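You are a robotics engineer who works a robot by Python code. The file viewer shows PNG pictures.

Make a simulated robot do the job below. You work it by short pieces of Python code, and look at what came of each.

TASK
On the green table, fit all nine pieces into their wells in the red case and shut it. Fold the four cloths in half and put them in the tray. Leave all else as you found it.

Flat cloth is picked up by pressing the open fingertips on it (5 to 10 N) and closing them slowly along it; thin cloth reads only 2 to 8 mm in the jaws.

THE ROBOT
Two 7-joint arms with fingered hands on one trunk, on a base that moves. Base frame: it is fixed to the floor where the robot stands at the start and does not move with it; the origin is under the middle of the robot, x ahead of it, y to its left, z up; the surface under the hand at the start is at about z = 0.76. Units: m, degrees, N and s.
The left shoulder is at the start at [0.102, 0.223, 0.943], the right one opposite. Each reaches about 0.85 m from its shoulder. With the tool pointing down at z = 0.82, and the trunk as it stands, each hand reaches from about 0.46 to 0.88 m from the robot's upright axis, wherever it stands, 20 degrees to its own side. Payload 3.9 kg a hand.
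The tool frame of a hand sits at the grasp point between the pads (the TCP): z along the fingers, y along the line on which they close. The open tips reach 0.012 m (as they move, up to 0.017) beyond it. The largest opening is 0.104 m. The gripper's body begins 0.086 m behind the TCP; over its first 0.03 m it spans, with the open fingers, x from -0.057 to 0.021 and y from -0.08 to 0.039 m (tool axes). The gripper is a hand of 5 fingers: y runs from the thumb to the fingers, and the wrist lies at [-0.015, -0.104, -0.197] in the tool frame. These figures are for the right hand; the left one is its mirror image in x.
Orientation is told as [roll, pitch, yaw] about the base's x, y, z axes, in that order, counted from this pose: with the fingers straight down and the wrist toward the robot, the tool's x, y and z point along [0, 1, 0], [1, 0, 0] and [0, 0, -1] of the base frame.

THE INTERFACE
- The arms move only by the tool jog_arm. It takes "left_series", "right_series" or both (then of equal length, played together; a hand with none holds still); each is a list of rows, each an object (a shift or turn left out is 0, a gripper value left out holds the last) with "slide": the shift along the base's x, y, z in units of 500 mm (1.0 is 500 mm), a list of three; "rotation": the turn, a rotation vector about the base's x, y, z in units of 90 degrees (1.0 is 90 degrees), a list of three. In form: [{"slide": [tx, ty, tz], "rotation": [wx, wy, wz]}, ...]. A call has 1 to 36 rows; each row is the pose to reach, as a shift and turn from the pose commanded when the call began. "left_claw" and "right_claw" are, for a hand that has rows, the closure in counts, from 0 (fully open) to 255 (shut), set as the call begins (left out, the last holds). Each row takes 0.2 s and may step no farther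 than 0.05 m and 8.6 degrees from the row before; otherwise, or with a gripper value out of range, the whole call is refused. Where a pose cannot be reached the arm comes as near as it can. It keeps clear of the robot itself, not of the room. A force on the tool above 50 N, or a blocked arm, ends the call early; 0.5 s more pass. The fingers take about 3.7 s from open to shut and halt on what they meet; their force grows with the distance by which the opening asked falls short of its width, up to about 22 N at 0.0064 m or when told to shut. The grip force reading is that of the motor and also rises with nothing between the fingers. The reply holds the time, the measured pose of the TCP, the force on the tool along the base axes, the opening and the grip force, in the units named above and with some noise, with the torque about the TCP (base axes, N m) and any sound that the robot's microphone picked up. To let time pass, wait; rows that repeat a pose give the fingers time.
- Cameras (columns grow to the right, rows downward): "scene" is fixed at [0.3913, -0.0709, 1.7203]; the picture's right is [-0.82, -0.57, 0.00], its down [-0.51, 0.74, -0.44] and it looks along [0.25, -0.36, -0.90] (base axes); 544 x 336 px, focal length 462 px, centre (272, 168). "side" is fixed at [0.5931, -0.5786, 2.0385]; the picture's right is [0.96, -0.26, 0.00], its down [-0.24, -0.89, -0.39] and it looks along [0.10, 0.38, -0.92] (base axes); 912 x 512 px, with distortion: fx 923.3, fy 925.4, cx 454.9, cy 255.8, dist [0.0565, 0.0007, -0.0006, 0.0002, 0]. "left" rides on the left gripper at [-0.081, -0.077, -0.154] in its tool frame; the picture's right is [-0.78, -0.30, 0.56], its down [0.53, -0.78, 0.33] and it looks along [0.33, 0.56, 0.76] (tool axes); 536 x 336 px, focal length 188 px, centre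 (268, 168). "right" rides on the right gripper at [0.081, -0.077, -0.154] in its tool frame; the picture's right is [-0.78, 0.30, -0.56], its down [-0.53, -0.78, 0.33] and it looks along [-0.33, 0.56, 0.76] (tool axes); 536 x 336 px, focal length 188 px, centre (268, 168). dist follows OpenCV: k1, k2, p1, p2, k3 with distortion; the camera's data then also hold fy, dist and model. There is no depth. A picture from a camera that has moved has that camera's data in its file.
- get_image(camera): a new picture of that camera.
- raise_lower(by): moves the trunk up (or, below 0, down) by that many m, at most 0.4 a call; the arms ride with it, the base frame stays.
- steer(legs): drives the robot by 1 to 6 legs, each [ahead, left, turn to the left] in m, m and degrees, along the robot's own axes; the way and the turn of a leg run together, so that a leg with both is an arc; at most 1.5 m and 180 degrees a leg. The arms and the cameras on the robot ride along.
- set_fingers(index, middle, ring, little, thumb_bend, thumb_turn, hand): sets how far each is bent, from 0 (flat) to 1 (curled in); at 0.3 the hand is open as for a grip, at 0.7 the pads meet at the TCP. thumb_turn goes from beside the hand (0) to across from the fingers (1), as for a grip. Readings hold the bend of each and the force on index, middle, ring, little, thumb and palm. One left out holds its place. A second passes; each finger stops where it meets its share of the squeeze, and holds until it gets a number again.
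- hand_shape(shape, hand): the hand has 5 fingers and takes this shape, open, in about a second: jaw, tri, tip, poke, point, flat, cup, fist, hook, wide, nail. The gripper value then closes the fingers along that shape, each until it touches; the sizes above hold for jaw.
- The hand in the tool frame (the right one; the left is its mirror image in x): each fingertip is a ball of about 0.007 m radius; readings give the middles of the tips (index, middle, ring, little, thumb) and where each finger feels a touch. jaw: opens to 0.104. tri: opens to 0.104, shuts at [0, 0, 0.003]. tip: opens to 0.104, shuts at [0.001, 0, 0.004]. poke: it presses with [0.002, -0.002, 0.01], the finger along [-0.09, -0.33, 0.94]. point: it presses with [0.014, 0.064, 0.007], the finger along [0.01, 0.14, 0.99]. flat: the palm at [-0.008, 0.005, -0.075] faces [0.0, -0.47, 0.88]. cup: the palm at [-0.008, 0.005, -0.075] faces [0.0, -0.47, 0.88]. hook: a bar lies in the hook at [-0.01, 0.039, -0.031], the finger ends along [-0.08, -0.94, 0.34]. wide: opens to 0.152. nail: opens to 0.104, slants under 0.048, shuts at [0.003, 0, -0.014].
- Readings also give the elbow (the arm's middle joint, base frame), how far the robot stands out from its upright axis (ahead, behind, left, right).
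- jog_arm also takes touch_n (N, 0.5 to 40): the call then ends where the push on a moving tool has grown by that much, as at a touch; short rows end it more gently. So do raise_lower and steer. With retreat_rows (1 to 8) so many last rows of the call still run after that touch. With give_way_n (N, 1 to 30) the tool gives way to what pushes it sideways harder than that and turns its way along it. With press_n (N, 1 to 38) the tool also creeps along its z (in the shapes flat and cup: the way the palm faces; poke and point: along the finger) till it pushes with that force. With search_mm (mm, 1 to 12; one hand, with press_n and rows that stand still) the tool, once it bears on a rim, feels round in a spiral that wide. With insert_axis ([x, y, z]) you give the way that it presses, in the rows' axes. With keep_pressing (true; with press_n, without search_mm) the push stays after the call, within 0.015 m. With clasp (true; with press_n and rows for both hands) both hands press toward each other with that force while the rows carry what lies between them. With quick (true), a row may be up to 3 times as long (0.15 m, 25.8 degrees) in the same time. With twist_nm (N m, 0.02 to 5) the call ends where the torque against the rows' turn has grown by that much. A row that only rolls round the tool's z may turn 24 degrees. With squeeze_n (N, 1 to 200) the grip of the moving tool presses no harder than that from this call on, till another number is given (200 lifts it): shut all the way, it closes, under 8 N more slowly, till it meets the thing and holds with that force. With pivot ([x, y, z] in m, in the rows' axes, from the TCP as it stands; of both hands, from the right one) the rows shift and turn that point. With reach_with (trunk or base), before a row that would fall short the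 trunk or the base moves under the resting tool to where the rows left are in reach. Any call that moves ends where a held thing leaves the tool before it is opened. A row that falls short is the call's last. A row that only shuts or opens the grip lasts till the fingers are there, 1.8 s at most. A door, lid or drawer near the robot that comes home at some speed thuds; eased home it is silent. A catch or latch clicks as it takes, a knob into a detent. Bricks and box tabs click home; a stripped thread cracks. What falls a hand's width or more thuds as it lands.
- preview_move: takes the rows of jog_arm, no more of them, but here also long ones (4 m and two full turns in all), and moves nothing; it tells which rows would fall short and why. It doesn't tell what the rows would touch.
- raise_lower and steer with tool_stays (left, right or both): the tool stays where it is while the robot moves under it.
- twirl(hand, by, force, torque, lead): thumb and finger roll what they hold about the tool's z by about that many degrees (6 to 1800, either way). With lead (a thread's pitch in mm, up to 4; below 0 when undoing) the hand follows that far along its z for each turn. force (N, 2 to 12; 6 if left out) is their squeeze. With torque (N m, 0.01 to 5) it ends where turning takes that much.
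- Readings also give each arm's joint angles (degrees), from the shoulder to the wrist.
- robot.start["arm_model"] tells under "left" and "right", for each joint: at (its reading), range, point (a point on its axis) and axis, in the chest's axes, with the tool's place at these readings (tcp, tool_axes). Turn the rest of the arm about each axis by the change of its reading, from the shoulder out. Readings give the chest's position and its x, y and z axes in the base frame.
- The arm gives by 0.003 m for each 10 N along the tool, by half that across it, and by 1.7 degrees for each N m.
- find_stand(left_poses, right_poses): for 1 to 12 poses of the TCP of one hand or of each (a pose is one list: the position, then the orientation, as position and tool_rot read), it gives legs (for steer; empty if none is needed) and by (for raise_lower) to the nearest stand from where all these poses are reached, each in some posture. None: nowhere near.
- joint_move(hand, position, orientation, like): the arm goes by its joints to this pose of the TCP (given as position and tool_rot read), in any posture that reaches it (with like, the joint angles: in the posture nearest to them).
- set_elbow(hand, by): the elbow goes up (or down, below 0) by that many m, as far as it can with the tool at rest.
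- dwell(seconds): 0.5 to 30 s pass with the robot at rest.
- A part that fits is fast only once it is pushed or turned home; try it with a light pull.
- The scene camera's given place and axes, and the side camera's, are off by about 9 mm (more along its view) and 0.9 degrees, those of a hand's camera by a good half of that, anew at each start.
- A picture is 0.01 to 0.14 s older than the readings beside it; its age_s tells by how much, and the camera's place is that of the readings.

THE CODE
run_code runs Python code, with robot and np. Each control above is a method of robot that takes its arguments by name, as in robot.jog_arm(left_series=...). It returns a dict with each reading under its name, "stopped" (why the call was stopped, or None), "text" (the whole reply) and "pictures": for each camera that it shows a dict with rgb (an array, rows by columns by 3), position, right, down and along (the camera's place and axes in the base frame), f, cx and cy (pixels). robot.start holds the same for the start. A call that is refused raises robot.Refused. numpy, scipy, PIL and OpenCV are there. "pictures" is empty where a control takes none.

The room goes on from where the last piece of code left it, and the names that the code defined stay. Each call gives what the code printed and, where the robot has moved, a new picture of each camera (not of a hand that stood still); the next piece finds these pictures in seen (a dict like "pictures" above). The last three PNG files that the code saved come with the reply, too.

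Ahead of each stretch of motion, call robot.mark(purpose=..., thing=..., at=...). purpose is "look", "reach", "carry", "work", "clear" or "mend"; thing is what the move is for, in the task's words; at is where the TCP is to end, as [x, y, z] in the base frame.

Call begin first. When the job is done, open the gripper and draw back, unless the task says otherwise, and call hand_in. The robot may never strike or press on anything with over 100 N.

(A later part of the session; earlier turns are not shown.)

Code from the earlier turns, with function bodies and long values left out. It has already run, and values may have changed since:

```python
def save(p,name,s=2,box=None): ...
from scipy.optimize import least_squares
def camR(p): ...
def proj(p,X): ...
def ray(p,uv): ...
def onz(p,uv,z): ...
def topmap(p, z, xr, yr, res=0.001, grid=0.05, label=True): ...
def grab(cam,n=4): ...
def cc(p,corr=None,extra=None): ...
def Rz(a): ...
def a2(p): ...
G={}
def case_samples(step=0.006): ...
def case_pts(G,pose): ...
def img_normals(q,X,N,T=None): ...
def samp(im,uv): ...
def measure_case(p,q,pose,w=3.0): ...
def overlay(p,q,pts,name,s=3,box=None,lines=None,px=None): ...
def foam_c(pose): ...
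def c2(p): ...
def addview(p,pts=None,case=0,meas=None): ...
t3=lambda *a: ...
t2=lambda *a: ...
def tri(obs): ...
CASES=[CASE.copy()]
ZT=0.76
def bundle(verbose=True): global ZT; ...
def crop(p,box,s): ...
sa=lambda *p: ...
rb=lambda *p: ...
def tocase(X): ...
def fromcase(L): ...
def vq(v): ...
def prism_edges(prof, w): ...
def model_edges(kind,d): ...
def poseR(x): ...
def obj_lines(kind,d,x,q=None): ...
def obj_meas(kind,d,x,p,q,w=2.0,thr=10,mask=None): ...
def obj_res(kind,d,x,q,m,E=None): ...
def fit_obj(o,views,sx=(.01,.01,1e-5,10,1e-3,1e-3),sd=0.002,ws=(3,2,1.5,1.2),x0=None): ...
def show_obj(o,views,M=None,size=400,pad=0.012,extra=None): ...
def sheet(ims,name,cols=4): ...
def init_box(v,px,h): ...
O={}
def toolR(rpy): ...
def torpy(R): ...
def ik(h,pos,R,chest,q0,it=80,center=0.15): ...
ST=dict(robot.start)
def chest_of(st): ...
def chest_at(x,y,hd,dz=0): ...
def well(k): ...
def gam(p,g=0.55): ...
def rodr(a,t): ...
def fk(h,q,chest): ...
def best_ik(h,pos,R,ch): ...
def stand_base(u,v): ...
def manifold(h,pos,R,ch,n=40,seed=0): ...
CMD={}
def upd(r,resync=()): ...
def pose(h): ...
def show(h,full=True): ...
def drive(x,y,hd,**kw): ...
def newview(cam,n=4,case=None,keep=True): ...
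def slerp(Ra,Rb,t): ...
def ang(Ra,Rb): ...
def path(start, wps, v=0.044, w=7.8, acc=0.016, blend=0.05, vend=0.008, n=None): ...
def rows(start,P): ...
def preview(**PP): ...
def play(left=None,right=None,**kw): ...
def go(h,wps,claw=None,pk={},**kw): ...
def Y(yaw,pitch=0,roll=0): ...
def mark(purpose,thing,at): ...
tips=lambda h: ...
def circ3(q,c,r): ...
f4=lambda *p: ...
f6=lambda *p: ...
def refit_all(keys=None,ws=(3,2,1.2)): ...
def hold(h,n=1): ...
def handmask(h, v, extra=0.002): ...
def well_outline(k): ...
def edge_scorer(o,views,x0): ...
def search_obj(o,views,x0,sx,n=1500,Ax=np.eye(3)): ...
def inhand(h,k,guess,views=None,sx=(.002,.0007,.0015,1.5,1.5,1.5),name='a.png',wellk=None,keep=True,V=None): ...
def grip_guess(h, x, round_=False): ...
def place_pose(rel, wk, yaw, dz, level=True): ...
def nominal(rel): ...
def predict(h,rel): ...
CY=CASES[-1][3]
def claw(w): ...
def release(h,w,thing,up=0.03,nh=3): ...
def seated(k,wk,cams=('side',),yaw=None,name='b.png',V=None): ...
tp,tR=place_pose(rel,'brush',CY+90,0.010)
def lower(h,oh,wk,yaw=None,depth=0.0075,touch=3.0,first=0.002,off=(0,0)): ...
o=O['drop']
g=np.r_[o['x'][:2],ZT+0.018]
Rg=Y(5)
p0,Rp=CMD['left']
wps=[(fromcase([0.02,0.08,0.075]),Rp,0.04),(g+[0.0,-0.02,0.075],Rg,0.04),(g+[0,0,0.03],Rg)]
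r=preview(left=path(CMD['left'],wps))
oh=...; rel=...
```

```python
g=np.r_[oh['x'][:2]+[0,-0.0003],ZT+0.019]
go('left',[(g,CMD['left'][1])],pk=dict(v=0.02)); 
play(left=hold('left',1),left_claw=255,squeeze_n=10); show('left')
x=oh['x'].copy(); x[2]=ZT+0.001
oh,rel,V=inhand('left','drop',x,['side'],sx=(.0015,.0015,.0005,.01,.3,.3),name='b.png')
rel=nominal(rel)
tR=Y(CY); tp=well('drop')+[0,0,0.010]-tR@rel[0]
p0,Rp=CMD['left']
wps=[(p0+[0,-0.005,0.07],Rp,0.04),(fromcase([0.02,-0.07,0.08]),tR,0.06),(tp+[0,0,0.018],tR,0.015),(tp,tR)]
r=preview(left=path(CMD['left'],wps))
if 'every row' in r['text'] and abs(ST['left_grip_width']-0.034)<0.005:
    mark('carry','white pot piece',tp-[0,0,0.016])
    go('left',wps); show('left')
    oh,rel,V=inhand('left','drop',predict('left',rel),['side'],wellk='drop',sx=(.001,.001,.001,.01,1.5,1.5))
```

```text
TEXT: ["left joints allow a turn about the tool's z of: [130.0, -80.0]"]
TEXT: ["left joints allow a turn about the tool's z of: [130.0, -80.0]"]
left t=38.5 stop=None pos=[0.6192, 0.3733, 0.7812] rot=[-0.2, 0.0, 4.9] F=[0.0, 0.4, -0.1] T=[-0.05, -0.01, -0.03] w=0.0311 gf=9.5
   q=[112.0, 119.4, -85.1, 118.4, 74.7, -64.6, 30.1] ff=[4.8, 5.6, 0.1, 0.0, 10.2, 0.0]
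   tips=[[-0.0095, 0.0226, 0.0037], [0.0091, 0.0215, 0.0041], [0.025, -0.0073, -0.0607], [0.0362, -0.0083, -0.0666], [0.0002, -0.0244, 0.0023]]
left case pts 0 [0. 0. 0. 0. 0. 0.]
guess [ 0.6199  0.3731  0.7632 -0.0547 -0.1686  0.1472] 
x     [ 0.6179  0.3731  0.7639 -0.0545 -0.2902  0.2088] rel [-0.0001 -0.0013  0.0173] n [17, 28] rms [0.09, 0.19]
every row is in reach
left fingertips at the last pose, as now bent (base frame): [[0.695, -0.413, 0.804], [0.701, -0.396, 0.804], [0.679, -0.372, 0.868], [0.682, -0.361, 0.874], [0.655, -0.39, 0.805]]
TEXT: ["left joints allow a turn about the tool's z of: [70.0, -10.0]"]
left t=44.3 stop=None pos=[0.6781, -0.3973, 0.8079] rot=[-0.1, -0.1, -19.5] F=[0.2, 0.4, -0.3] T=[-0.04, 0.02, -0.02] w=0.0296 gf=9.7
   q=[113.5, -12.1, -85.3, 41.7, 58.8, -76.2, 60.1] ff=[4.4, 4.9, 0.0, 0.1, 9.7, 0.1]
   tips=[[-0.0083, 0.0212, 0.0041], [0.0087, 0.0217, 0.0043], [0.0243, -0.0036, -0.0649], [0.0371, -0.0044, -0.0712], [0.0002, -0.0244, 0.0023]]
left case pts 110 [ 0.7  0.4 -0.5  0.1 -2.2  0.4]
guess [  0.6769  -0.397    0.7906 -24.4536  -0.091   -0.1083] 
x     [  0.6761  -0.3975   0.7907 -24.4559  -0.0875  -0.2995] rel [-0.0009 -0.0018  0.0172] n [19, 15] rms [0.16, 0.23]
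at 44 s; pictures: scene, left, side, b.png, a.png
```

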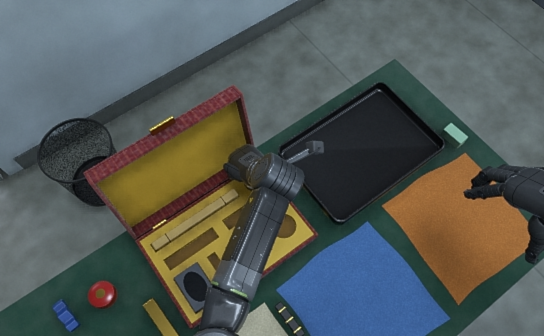

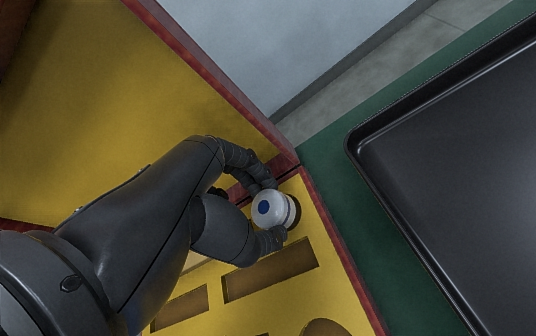

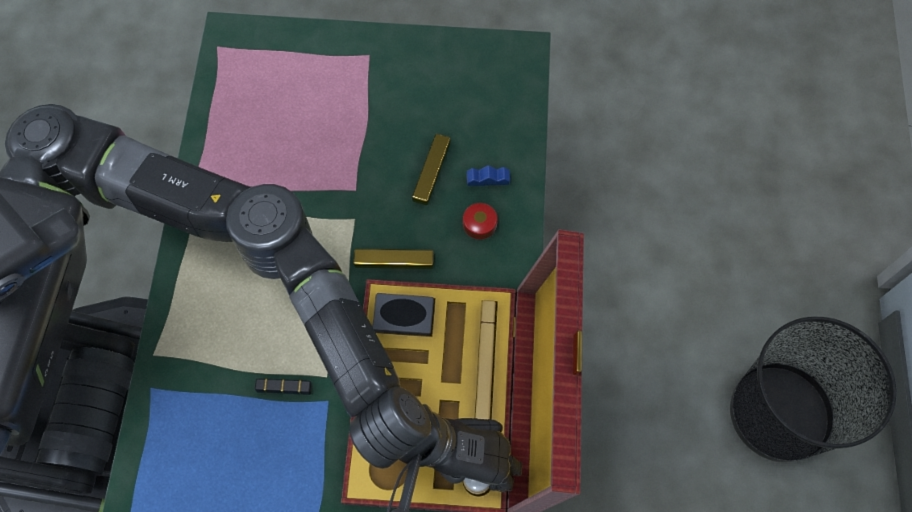

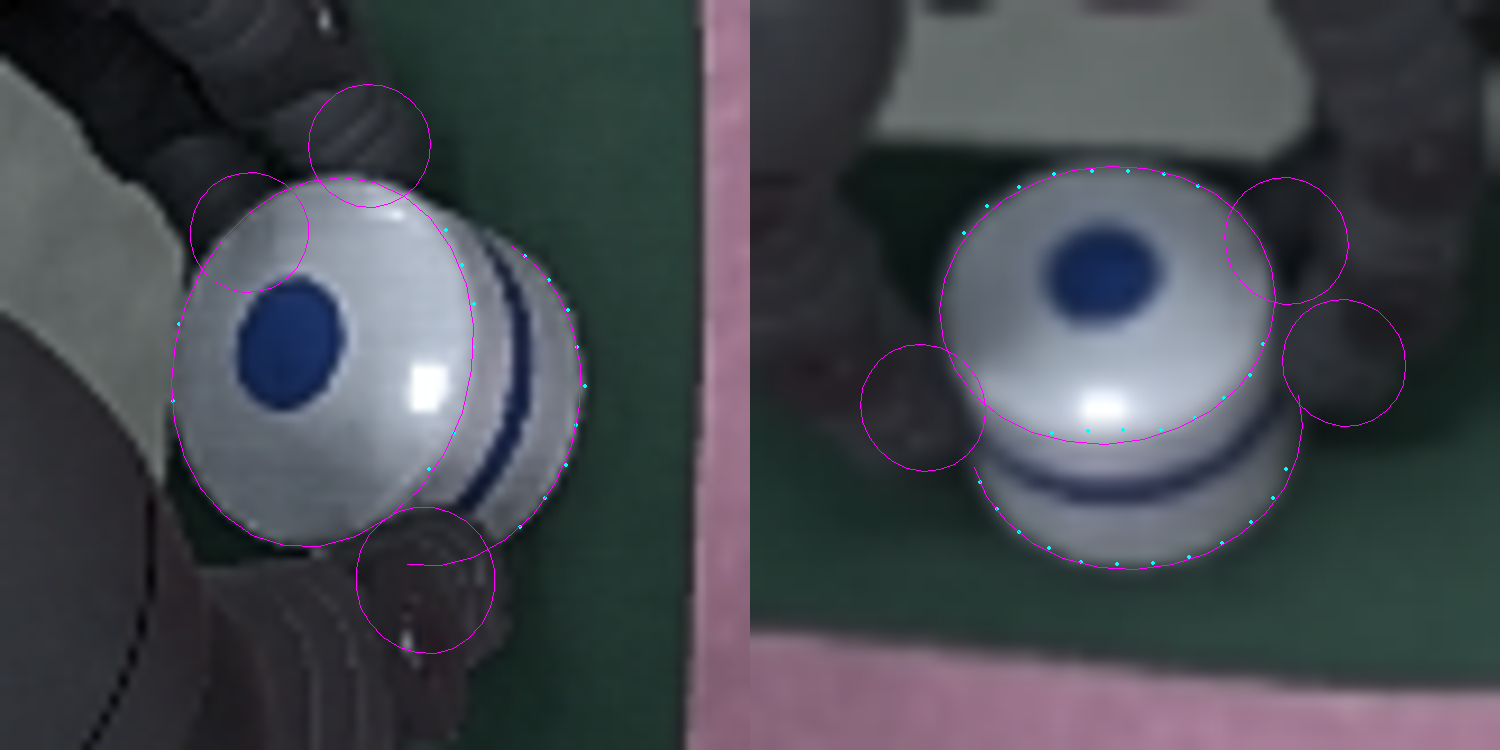

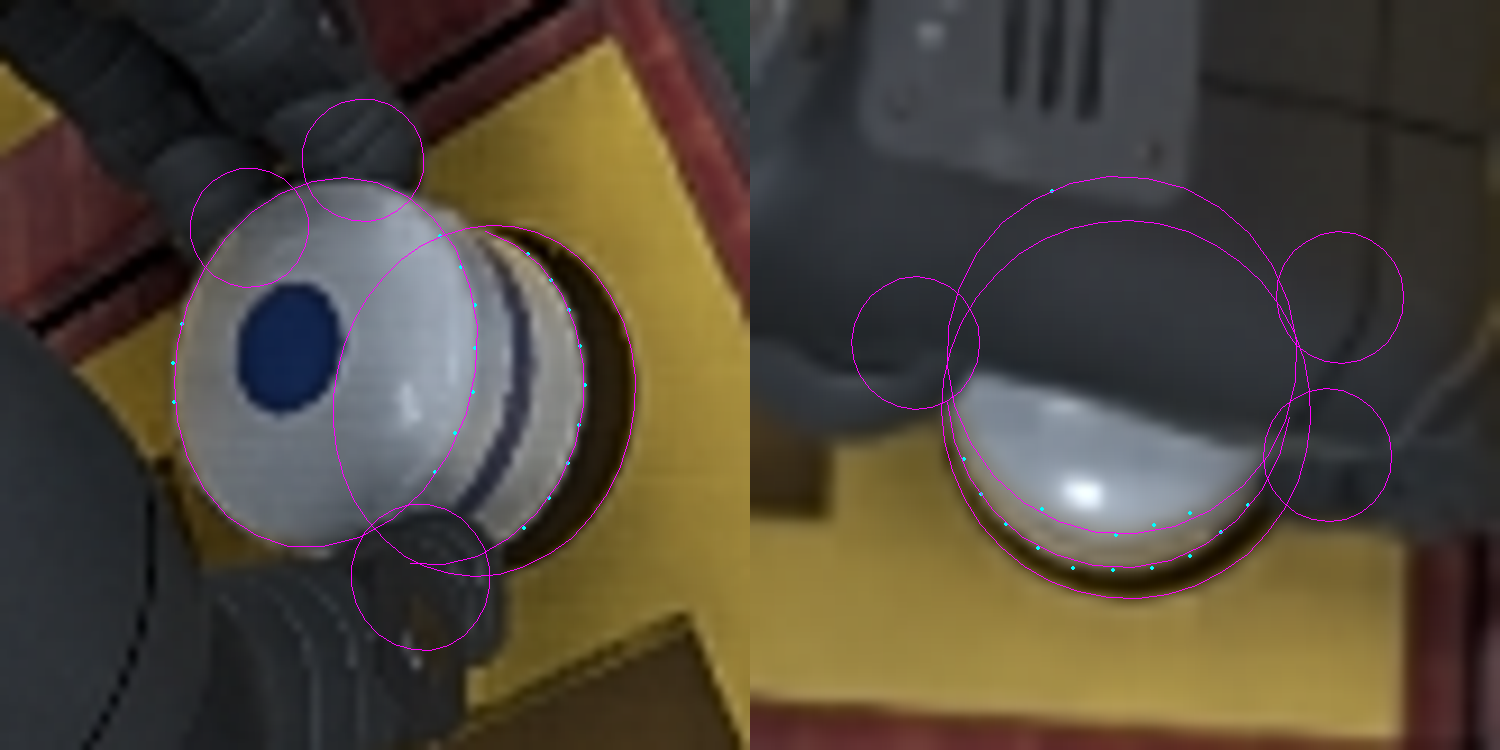

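```python
dep=lower('left',oh,'drop',None,depth=0.0066)
if dep<-0.0045:
    release('left',0.043,'white pot piece',up=0.035)
    o=O['pwA']; g=np.r_[o['x'][:2],ZT+0.0155]; Rg=Y(o['x'][3]-90)
    p0,Rp=CMD['left']
    wps=[(fromcase([0.02,-0.06,0.075]),Rp,0.04),(g+[0.0,-0.02,0.075],Rg,0.04),(g+[0,0,0.025],Rg)]
    r=preview(left=path(CMD['left'],wps))
    mark('reach','brass bar piece',g)
    if 'every row' in r['text']:
        go('left',wps,claw=claw(0.043)); show('left')
        oh,rel,V=inhand('left','pwA',o['x'],['side'],sx=(.002,.002,.0003,.5,.1,.1))
        seated('drop','drop',('side','scene'));
```

```text
offset mm [-1.1  0.2 10.3] dyaw 0
TEXT: ["left joints allow a turn about the tool's z of: [70.0, -10.0]"]
left t=46.2 stop=None pos=[0.6795, -0.3982, 0.7908] rot=[-0.1, -0.1, -19.5] F=[0.1, 0.2, -0.1] T=[-0.02, 0.01, -0.02] w=0.0300 gf=10.3
   q=[111.8, -12.1, -85.8, 41.7, 57.6, -74.9, 60.7] ff=[4.5, 5.0, 0.1, 0.0, 9.6, 0.0]
   tips=[[-0.0083, 0.0212, 0.0041], [0.0087, 0.0217, 0.0043], [0.0243, -0.0036, -0.0649], [0.0371, -0.0044, -0.0712], [0.0002, -0.0244, 0.0023]]
piece bottom rel foam mm -6.8
TEXT: ["left joints allow a turn about the tool's z of: [60.0, -10.0]"]
every row is in reach
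left fingertips at the last pose, as now bent (base frame): [[0.758, 0.058, 0.799], [0.769, 0.073, 0.799], [0.747, 0.106, 0.857], [0.753, 0.117, 0.864], [0.715, 0.097, 0.799]]
TEXT: ["left joints allow a turn about the tool's z of: [160.0, -170.0]"]
left t=53.0 stop=None pos=[0.7392, 0.0813, 0.8026] rot=[-0.1, -0.1, -33.1] F=[0.1, 0.0, 0.0] T=[-0.01, 0.0, -0.01] w=0.0414 gf=0.1
   q=[104.8, 72.5, -75.4, 104.2, 77.4, -66.3, 23.6] ff=[0.0, 0.0, 0.0, 0.1, 0.1, 0.0]
   tips=[[-0.0082, 0.0279, 0.0041], [0.0091, 0.0298, 0.0036], [0.0253, -0.0072, -0.0552], [0.0372, -0.0078, -0.0624], [-0.0004, -0.0291, 0.0035]]
left case pts 50 [-0.5  0.2 -0.1  0.5  2.1  0.5]
guess [ 0.7401  0.0803  0.7621 56.8318 -0.      0.    ] 
x     [ 0.7403  0.0815  0.7618 57.1119 -0.0524 -0.5202] rel [0.0009 0.0008 0.0408] n [61, 56] rms [0.19, 0.2]
drop rel well mm [ 0.2 -0.6 -7.4] angles [ 0.  -0.7 -0.3]
at 53 s; pictures: scene, left, side, a.png, b.png
```

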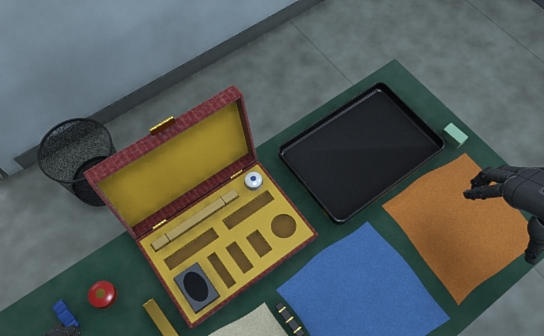

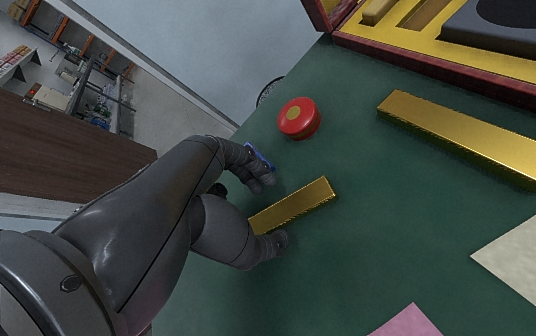

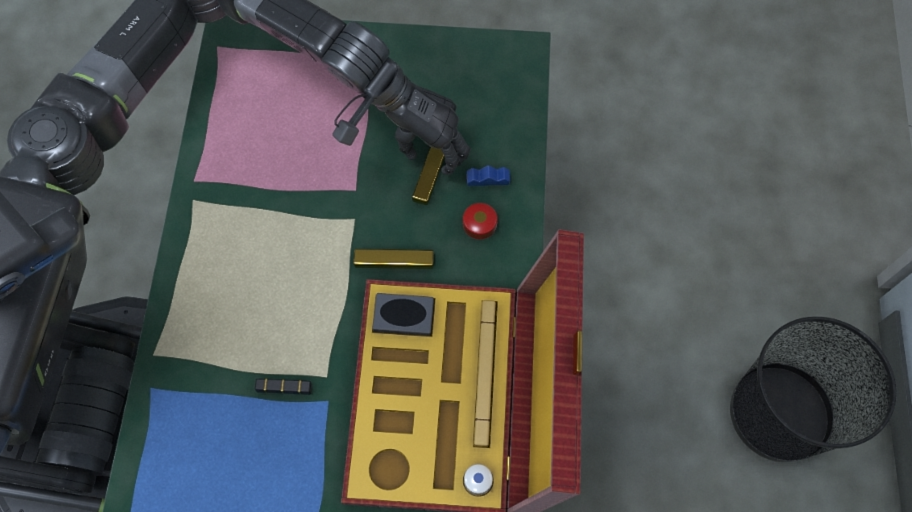

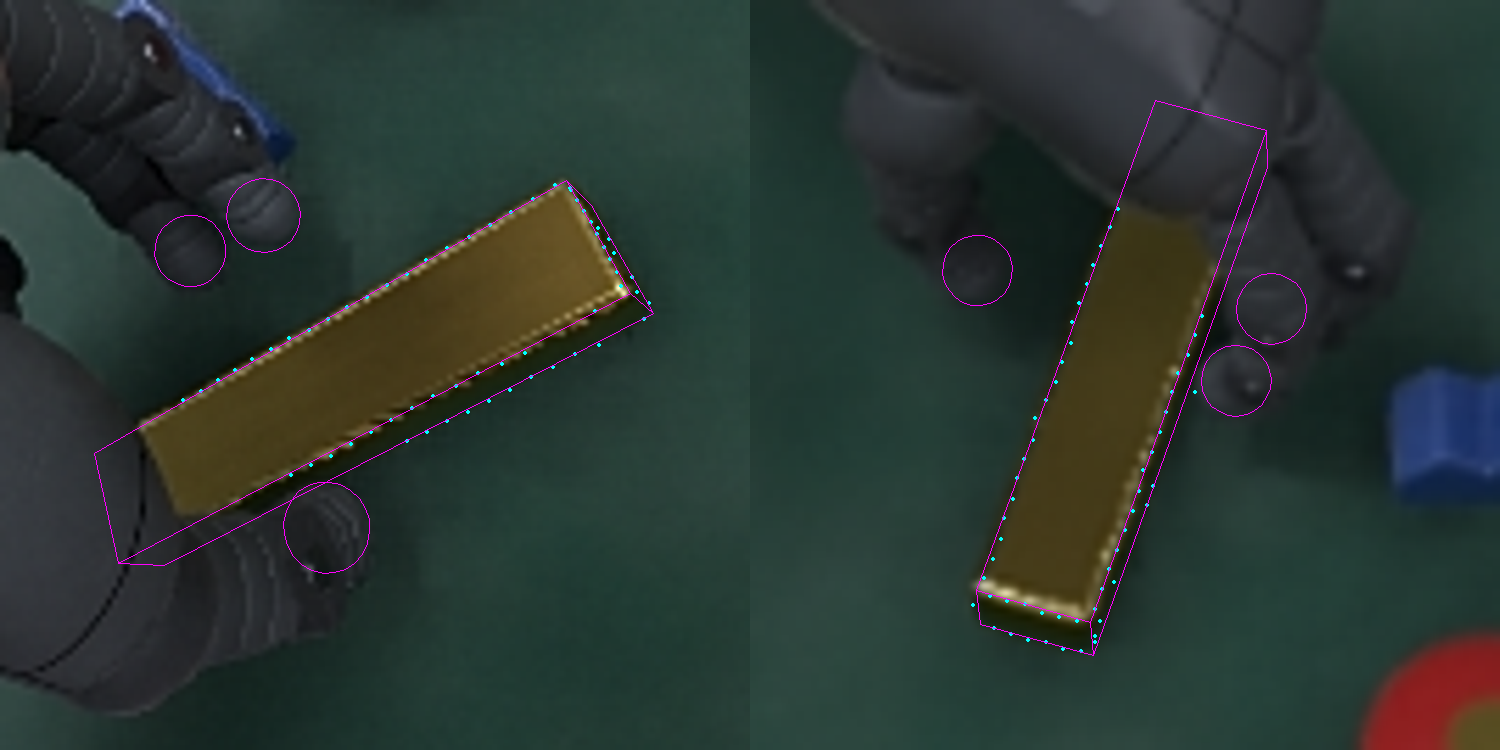

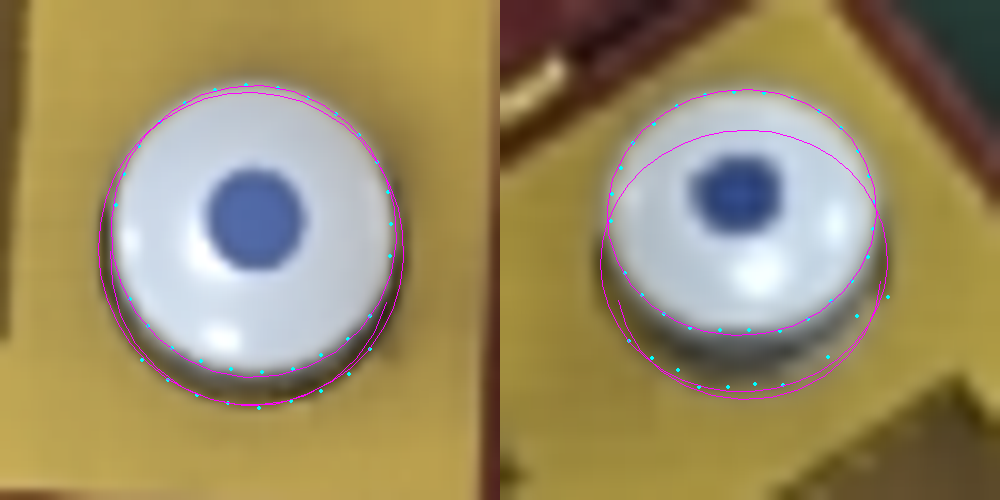

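```python
def grip_and_carry(h,k,x,g,wk,pyaw,sq,thing,wmin,wmax,via=None,descend=True,tyaw=None,lift=0.06,views=['side'],pk={}):
    global oh,rel,V
    if descend: go(h,[(g,CMD[h][1])],pk=dict(v=0.02))
    play(**{h:hold(h,1),h+'_claw':255},squeeze_n=sq); show(h)
    rnd=O[k]['kind']=='cyl'; x=np.array(x,float); x[2]=ZT; x[4:]=0
    gs=grip_guess(h,x,rnd)
    if rnd: gs[:3]=(gs[:3]+x[:3])/2
    oh,rel,V=inhand(h,k,gs,views,sx=(.0012,.001,.0005,.01 if rnd else 1.5,.3,.3),name='b.png')
    rel=nominal(rel)
    if rnd: tR=Y(tyaw); tp=well(wk)+[0,0,0.010]-tR@rel[0]
    else: tp,tR=place_pose(rel,wk,pyaw,0.010)
    p0,Rp=CMD[h]
    wps=[(p0+[0,0,lift],Rp,0.04)]+([(via,tR,0.06)] if via is not None else [(tp+[0,0,0.045],tR,0.04)])+[(tp,tR)]
    P=path(CMD[h],wps,**pk); r=preview(**{h:P})
    if 'every row' in r['text'] and wmin<ST[h+'_grip_width']<wmax:
        mark('carry',thing,tp-[0,0,0.016])
        play(**{h:P}); show(h)
        oh,rel,V=inhand(h,k,predict(h,rel),views,wellk=wk,sx=(.001,.001,.0012,.01 if rnd else 1,2,2))
o=O['pwA']; g=np.r_[(oh['x'][:2]+o['x'][:2])/2,ZT+0.015]
grip_and_carry('left','pwA',oh['x'],g,'pw2',CY+90,18,'brass bar piece',0.018,0.027)
```

```text
TEXT: ["left joints allow a turn about the tool's z of: [170.0, -170.0]"]
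TEXT: ["left joints allow a turn about the tool's z of: [170.0, -170.0]"]
left t=55.6 stop=None pos=[0.7393, 0.0814, 0.7764] rot=[-0.1, -0.1, -33.1] F=[0.4, -0.9, 0.0] T=[-0.03, -0.02, -0.01] w=0.0207 gf=18.5
   q=[106.0, 73.4, -80.7, 105.1, 76.2, -61.9, 24.7] ff=[8.2, 8.4, 0.0, 0.0, 15.7, 0.0]
   tips=[[-0.0093, 0.017, 0.0031], [0.0095, 0.0166, 0.0037], [0.0251, -0.0069, -0.0614], [0.036, -0.0071, -0.0668], [0.0002, -0.0163, 0.0027]]
left case pts 26 [-0.6  0.8 -0.8 -0.2  2.1 -0.4]
guess [ 0.7399  0.0818  0.7622 56.9     0.      0.    ] 
x     [ 0.7393  0.0825  0.7614 57.2166  0.1505 -0.2704] rel [ 0.0009 -0.0006  0.015 ] n [46, 31] rms [0.2, 0.21]
every row is in reach
left fingertips at the last pose, as now bent (base frame): [[0.661, -0.354, 0.801], [0.667, -0.337, 0.801], [0.65, -0.314, 0.866], [0.654, -0.303, 0.872], [0.632, -0.334, 0.802]]
TEXT: ["left joints allow a turn about the tool's z of: [130.0, -110.0]", 'stopped in row 9 (left hand): the held thing left the tool; the commanded pose is now the measured one']
left t=57.8 stop=stopped in row 9 (left hand): the held thing left the tool; the commanded pose is now the measured one pos=[0.682, -0.1858, 0.8457] rot=[0.0, 0.2, -24.4] F=[0.2, 0.3, -0.1] T=[-0.04, 0.01, -0.03] w=0.0000 gf=0.1
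   q=[115.2, 29.9, -81.3, 94.8, 63.7, -84.7, 63.0] ff=[0.0, 0.1, 0.0, 0.0, 0.0, 0.0]
   tips=[[-0.0089, 0.0094, 0.0035], [0.0093, 0.0068, 0.0034], [0.0248, -0.0069, -0.056], [0.035, -0.0094, -0.0624], [-0.0002, -0.0079, 0.0033]]
left case pts 248 [ 0.6 -0.6 -0.2 -0.9 -0.8  1. ]
guess [ 0.6818 -0.1847  0.8307 65.9169  0.2    -0.0011] 
x     [ 0.6823 -0.1848  0.8309 65.6082  0.4049  0.9923] rel [ 0.001  -0.0001  0.0148] n [11, 13] rms [0.2, 0.4]
at 58 s; pictures: scene, left, side, b.png, a.png
```

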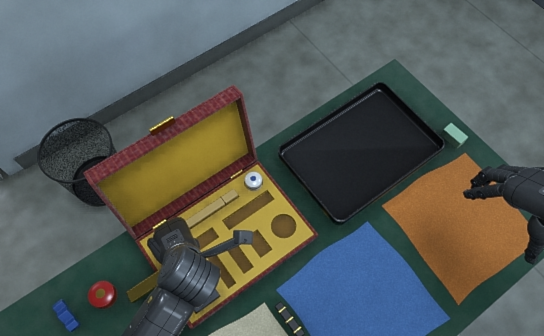

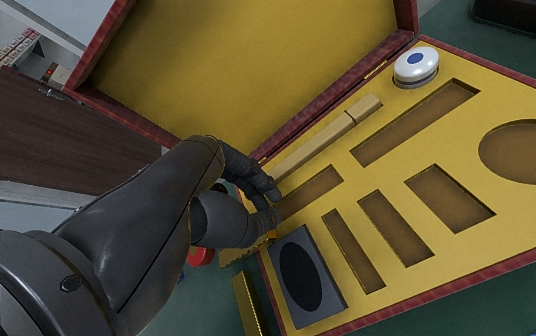

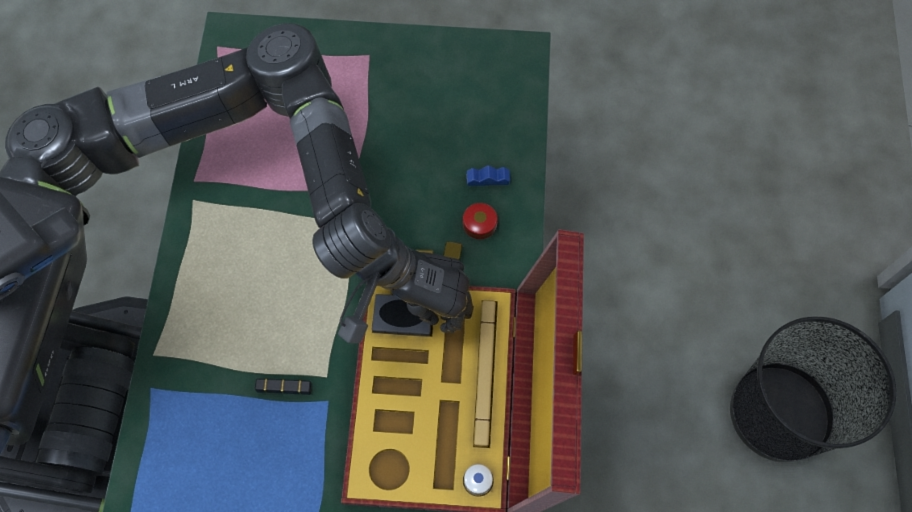

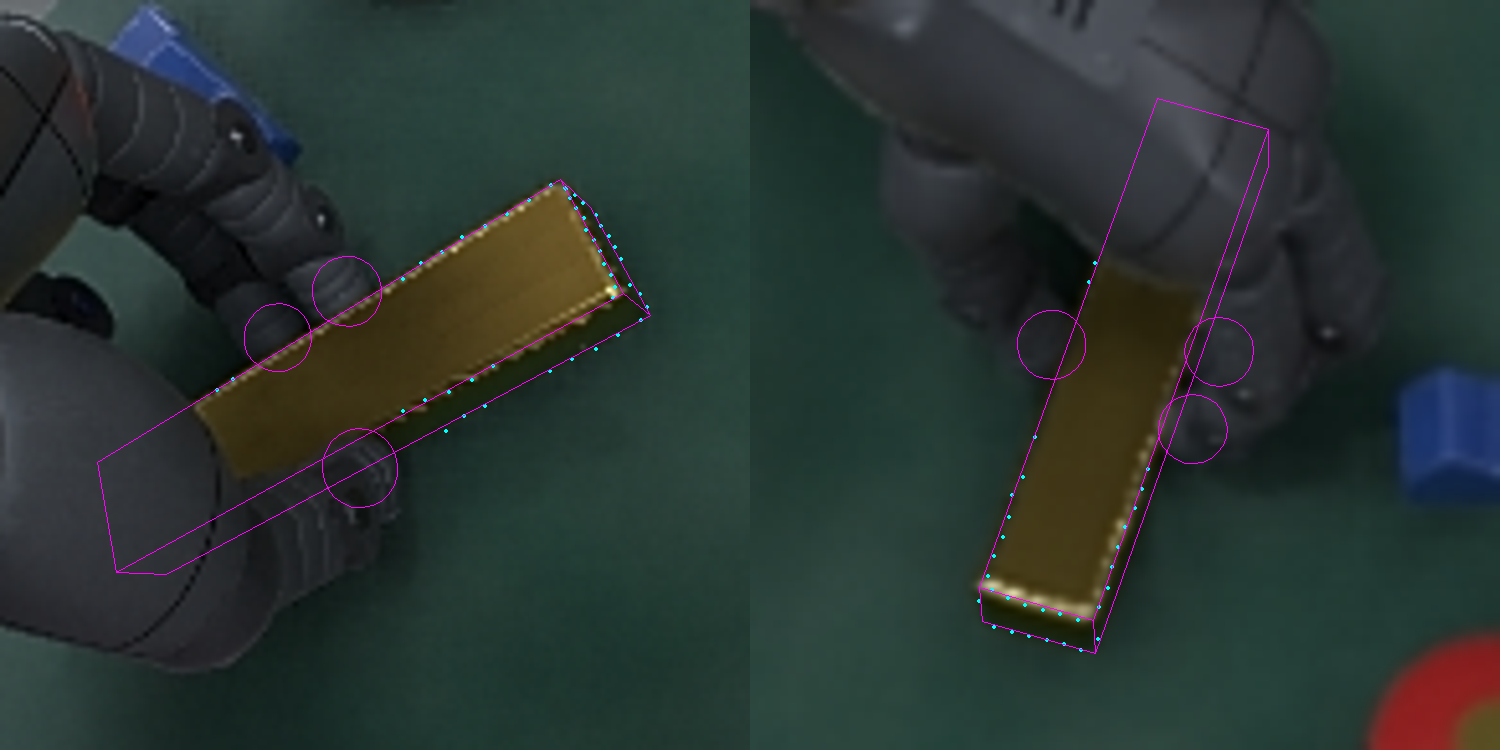

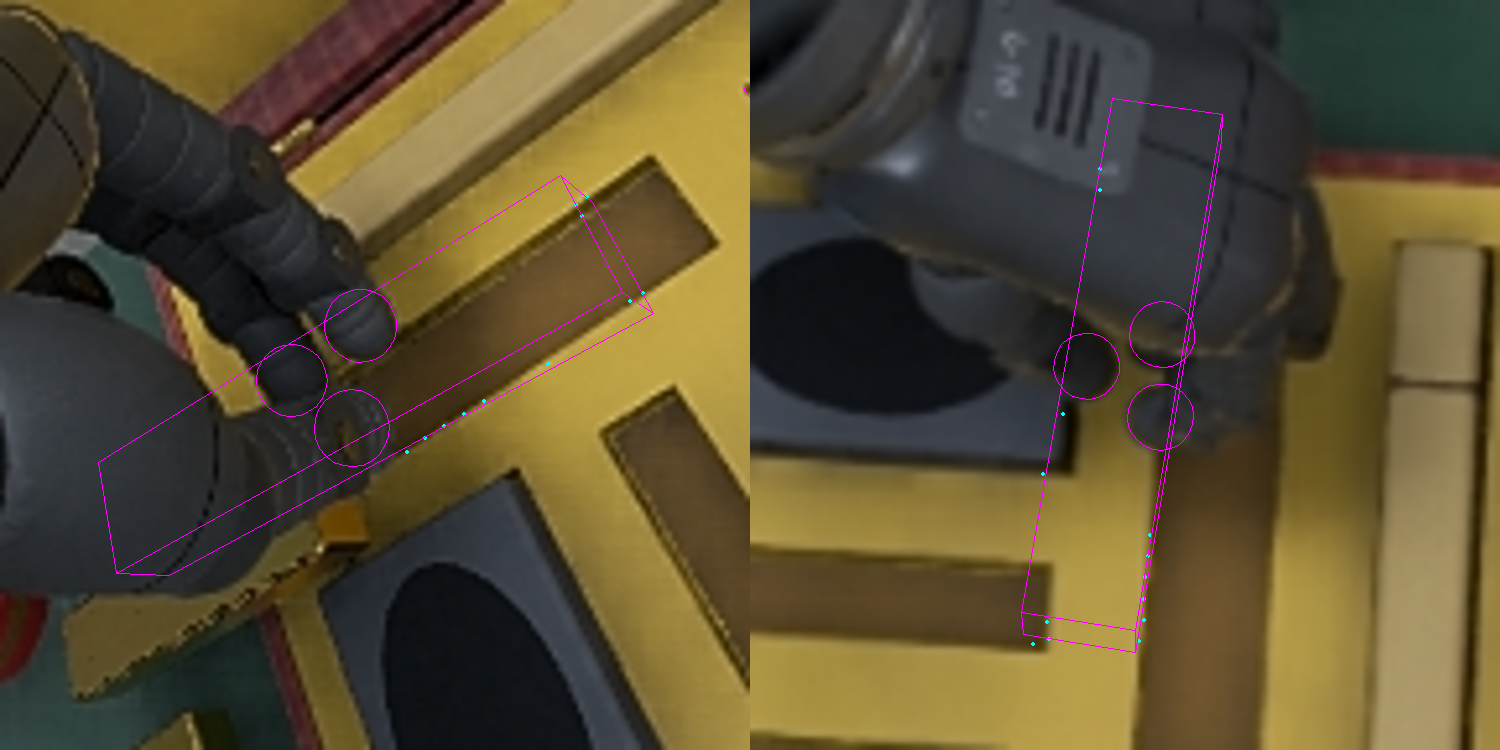

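```python
print(ST['text'][-600:])
W={c:newview(c,6,keep=False) for c in ['left','side','scene','right']}
save(gam(W['left']['p'],0.7),'a.png',8,(170,190,330,336))
ims=[crop(gam(W['scene']['p'],0.7),(110,240,190,320),9),crop(gam(W['side']['p'],0.7),(410,225,500,315),8),crop(gam(W['right']['p'],0.7),(0,0,90,90),8)]
sheet(ims,'b.png',2)
for c in ('side','scene'):
    v=W[c]; idx,pts,ns=measure_case(v['p'],vq(v),CASES[-1],3)
    f=lambda k: ((proj(vq(v),case_pts(G,CASES[-1]+[k[0],k[1],0,k[2]])[0][idx])-pts)*ns).sum(1)/0.3
    print(c,len(idx),least_squares(f,np.zeros(3),loss='cauchy',x_scale=[1e-3,1e-3,.1]).x)
```

```text
88, 0.0001], [-0.0428, 0.057, -0.0192], [0.0, -0.0595, 0.0022]]
right_joint angles: [30.3, 117.6, 47.9, 112.4, -59.5, 97.1, -138.6]
right_elbow: [-0.063, -0.515, 1.109]
left joints allow a turn about the tool's z of: [130.0, -110.0]
trunk travel left (down, up): [-0.087, 0.304]
robot x, y, heading: [0.0641, -0.0177, -23.1]
stands out: [0.68, 0.45, 0.44, 0.58]
chest position: [0.1214, -0.0429, 0.9585]
chest axes: [[0.8699, -0.3736, -0.3221], [0.3947, 0.9188, 0.0002], [0.2959, -0.1273, 0.9467]]
stopped in row 9 (left hand): the held thing left the tool; the commanded pose is now the measured one
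left case pts 247 [ 0.6 -0.5 -0.2 -0.9 -0.8  1. ]
right case pts 260 [-0.4 -0.1  0.5 -0.1  0.3  0.3]
side 286 [ 0.00004629 -0.00005745 -0.02316906]
scene 231 [-0.00000449  0.00009145  0.04566451]
at 58 s; pictures: a.png, b.png
```

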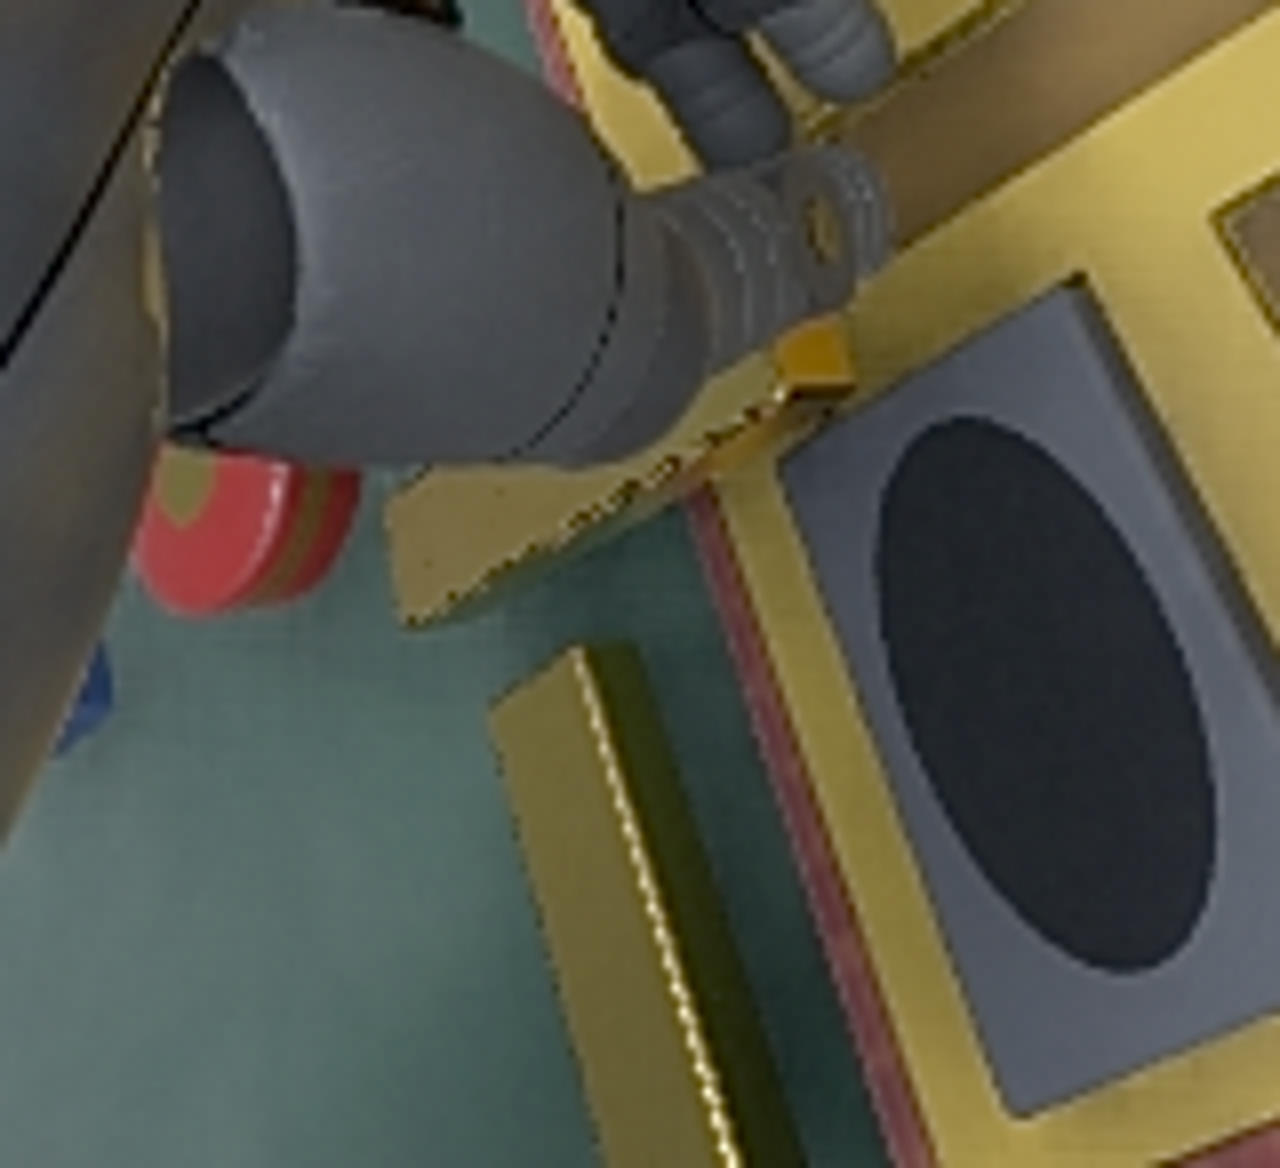

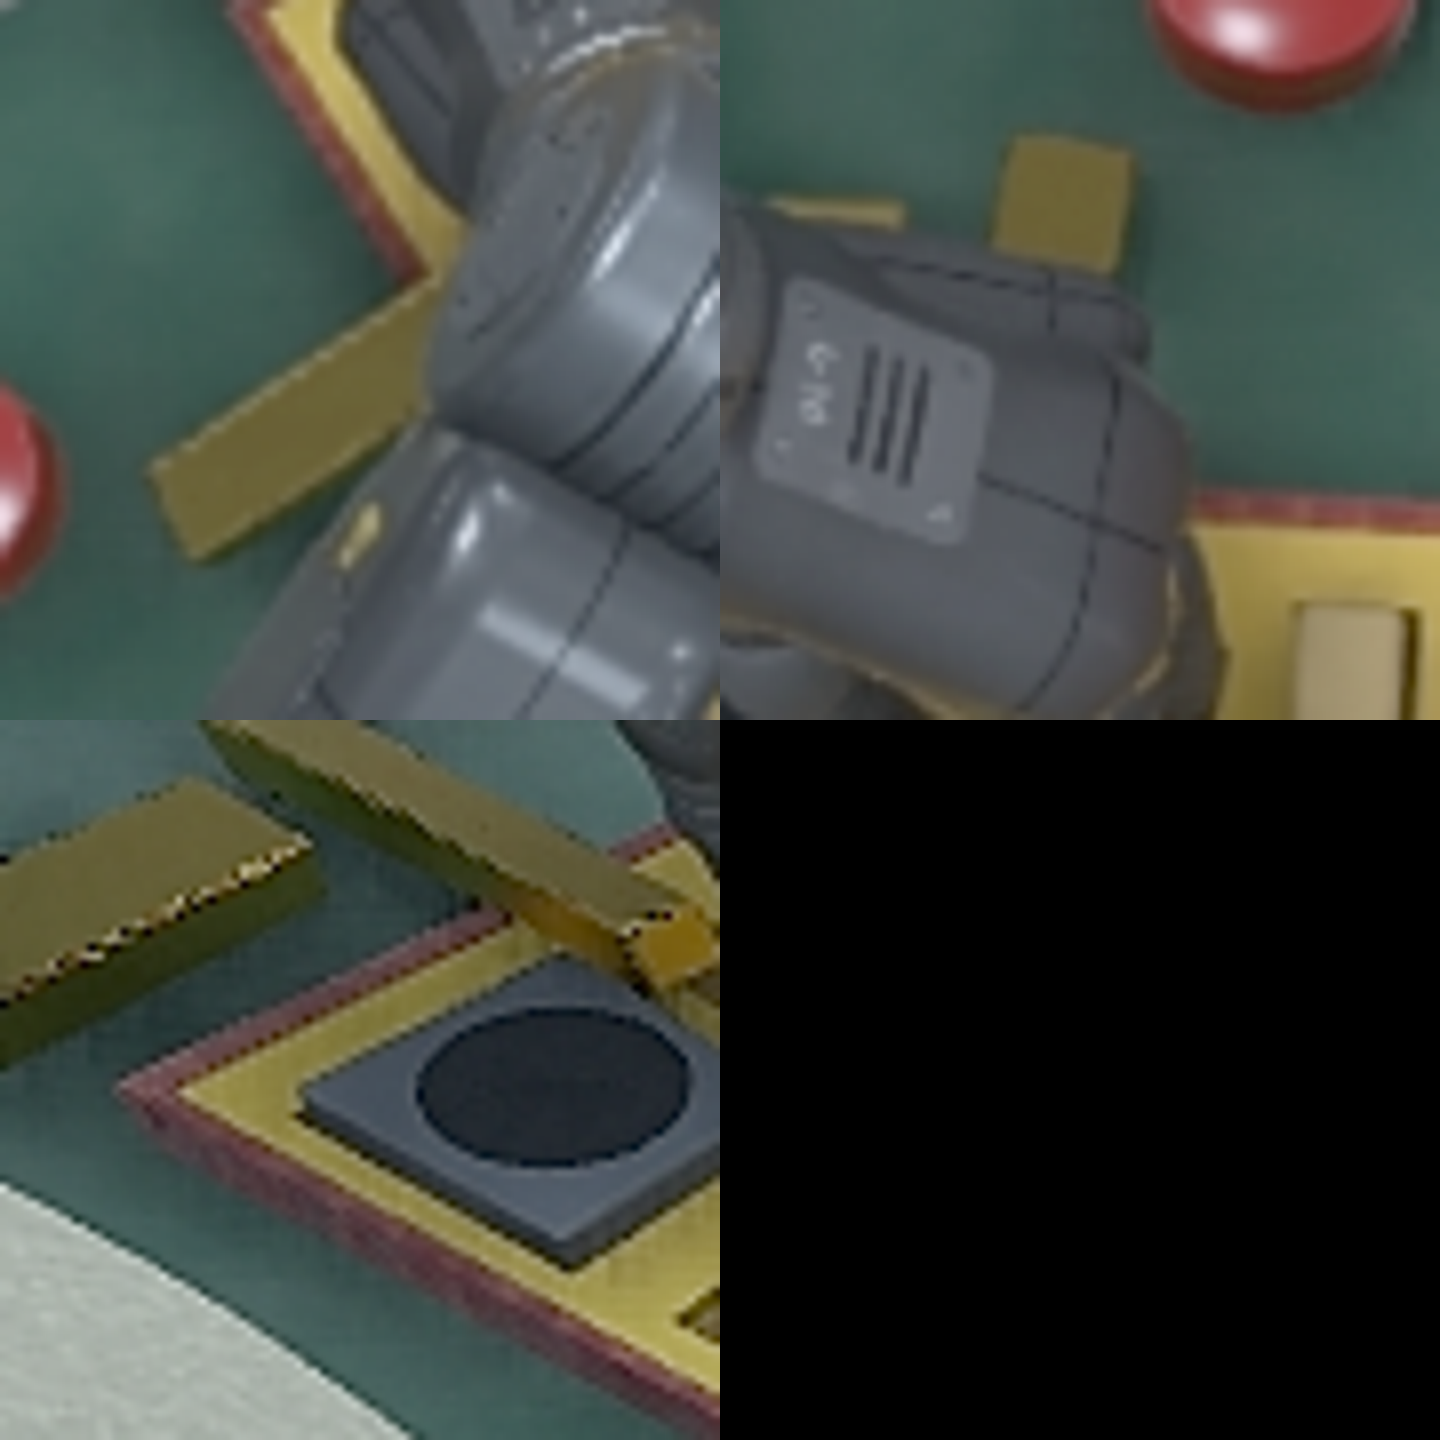

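```python
la=lambda *p: np.array(p)/8+[170,190]; sc_=lambda *p: np.array(p)/9+[110,240]; sd_=lambda *p: (np.array(p)-[720,0])/8+[410,225]; ri=lambda *p:(np.array(p)-[0,720])/8
L_,W_,H_=O['pwA']['d']
obs=[('left',la(405,630),(L_/2,W_/2,H_)),('scene',sc_(198,562),(L_/2,W_/2,H_)),('side',sd_(1015,133),(L_/2,W_/2,H_)),('left',la(386,500),(L_/2,-W_/2,H_)),('scene',sc_(146,468),(L_/2,-W_/2,H_)),('side',sd_(1137,150),(L_/2,-W_/2,H_)),('left',la(782,388),(-L_/2,W_/2,H_)),('right',ri(625,935),(-L_/2,W_/2,H_)),('right',ri(660,990),(-L_/2,W_/2,0)),('left',la(852,388),(-L_/2,W_/2,0))]
r=least_squares(lambda x:np.concatenate([proj(vq(W[c]),poseR(x)@np.array(l)+x[:3])-u for c,u,l in obs]),np.r_[fromcase([0.017,0.17,0]),CY+90,0,13],x_scale=[1e-3]*3+[1]*3)
print(np.round(r.fun,1),r.x)
VV=[W[c] for c in ('left','side','scene','right')]
for v in VV: v['mask']=handmask('left',v)
ob,M=fit_obj(dict(O['pwA'],x=r.x),VV,sx=(5e-4,5e-4,5e-4,.5,.5,.5),sd=1e-5,ws=(1.2,1.0)); print(ob['x'])
sheet(show_obj(ob,VV,M,size=600),'a.png',2)
Rb=poseR(ob['x'])
for l in [(L_/2,0,0),(-L_/2,0,0),(0,0,H_/2)]: print(np.round(tocase(Rb@np.array(l)+ob['x'][:3]),4))
print(np.round(tocase(np.array(obj_lines('box',O['pwB']['d'],O['pwB']['x'])).reshape(-1,3)).max(0),4),np.round(tocase(np.array(obj_lines('box',O['pwB']['d'],O['pwB']['x'])).reshape(-1,3)).min(0),4))
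```

```text
[ 0.1  0.3 -0.9  0.1 -0.3  0.2 -0.  -0.1  0.   0.   0.2  0.3 -0.1  0.4  0.3 -0.7 -0.5  0.   0.8 -0.7] [ 0.71441934 -0.10731721  0.77930113 65.0225216  -1.03250447 16.22001243]
[ 0.71416267 -0.10696097  0.77895481 64.76017143 -0.90588995 16.01816065]
[ 0.0151  0.2239 -0.0176]
[0.0036 0.112  0.0146]
[0.0094 0.1701 0.0059]
[-0.0142  0.2132 -0.003 ] [-0.1322  0.1838 -0.0184]
at 58 s; pictures: a.png
```

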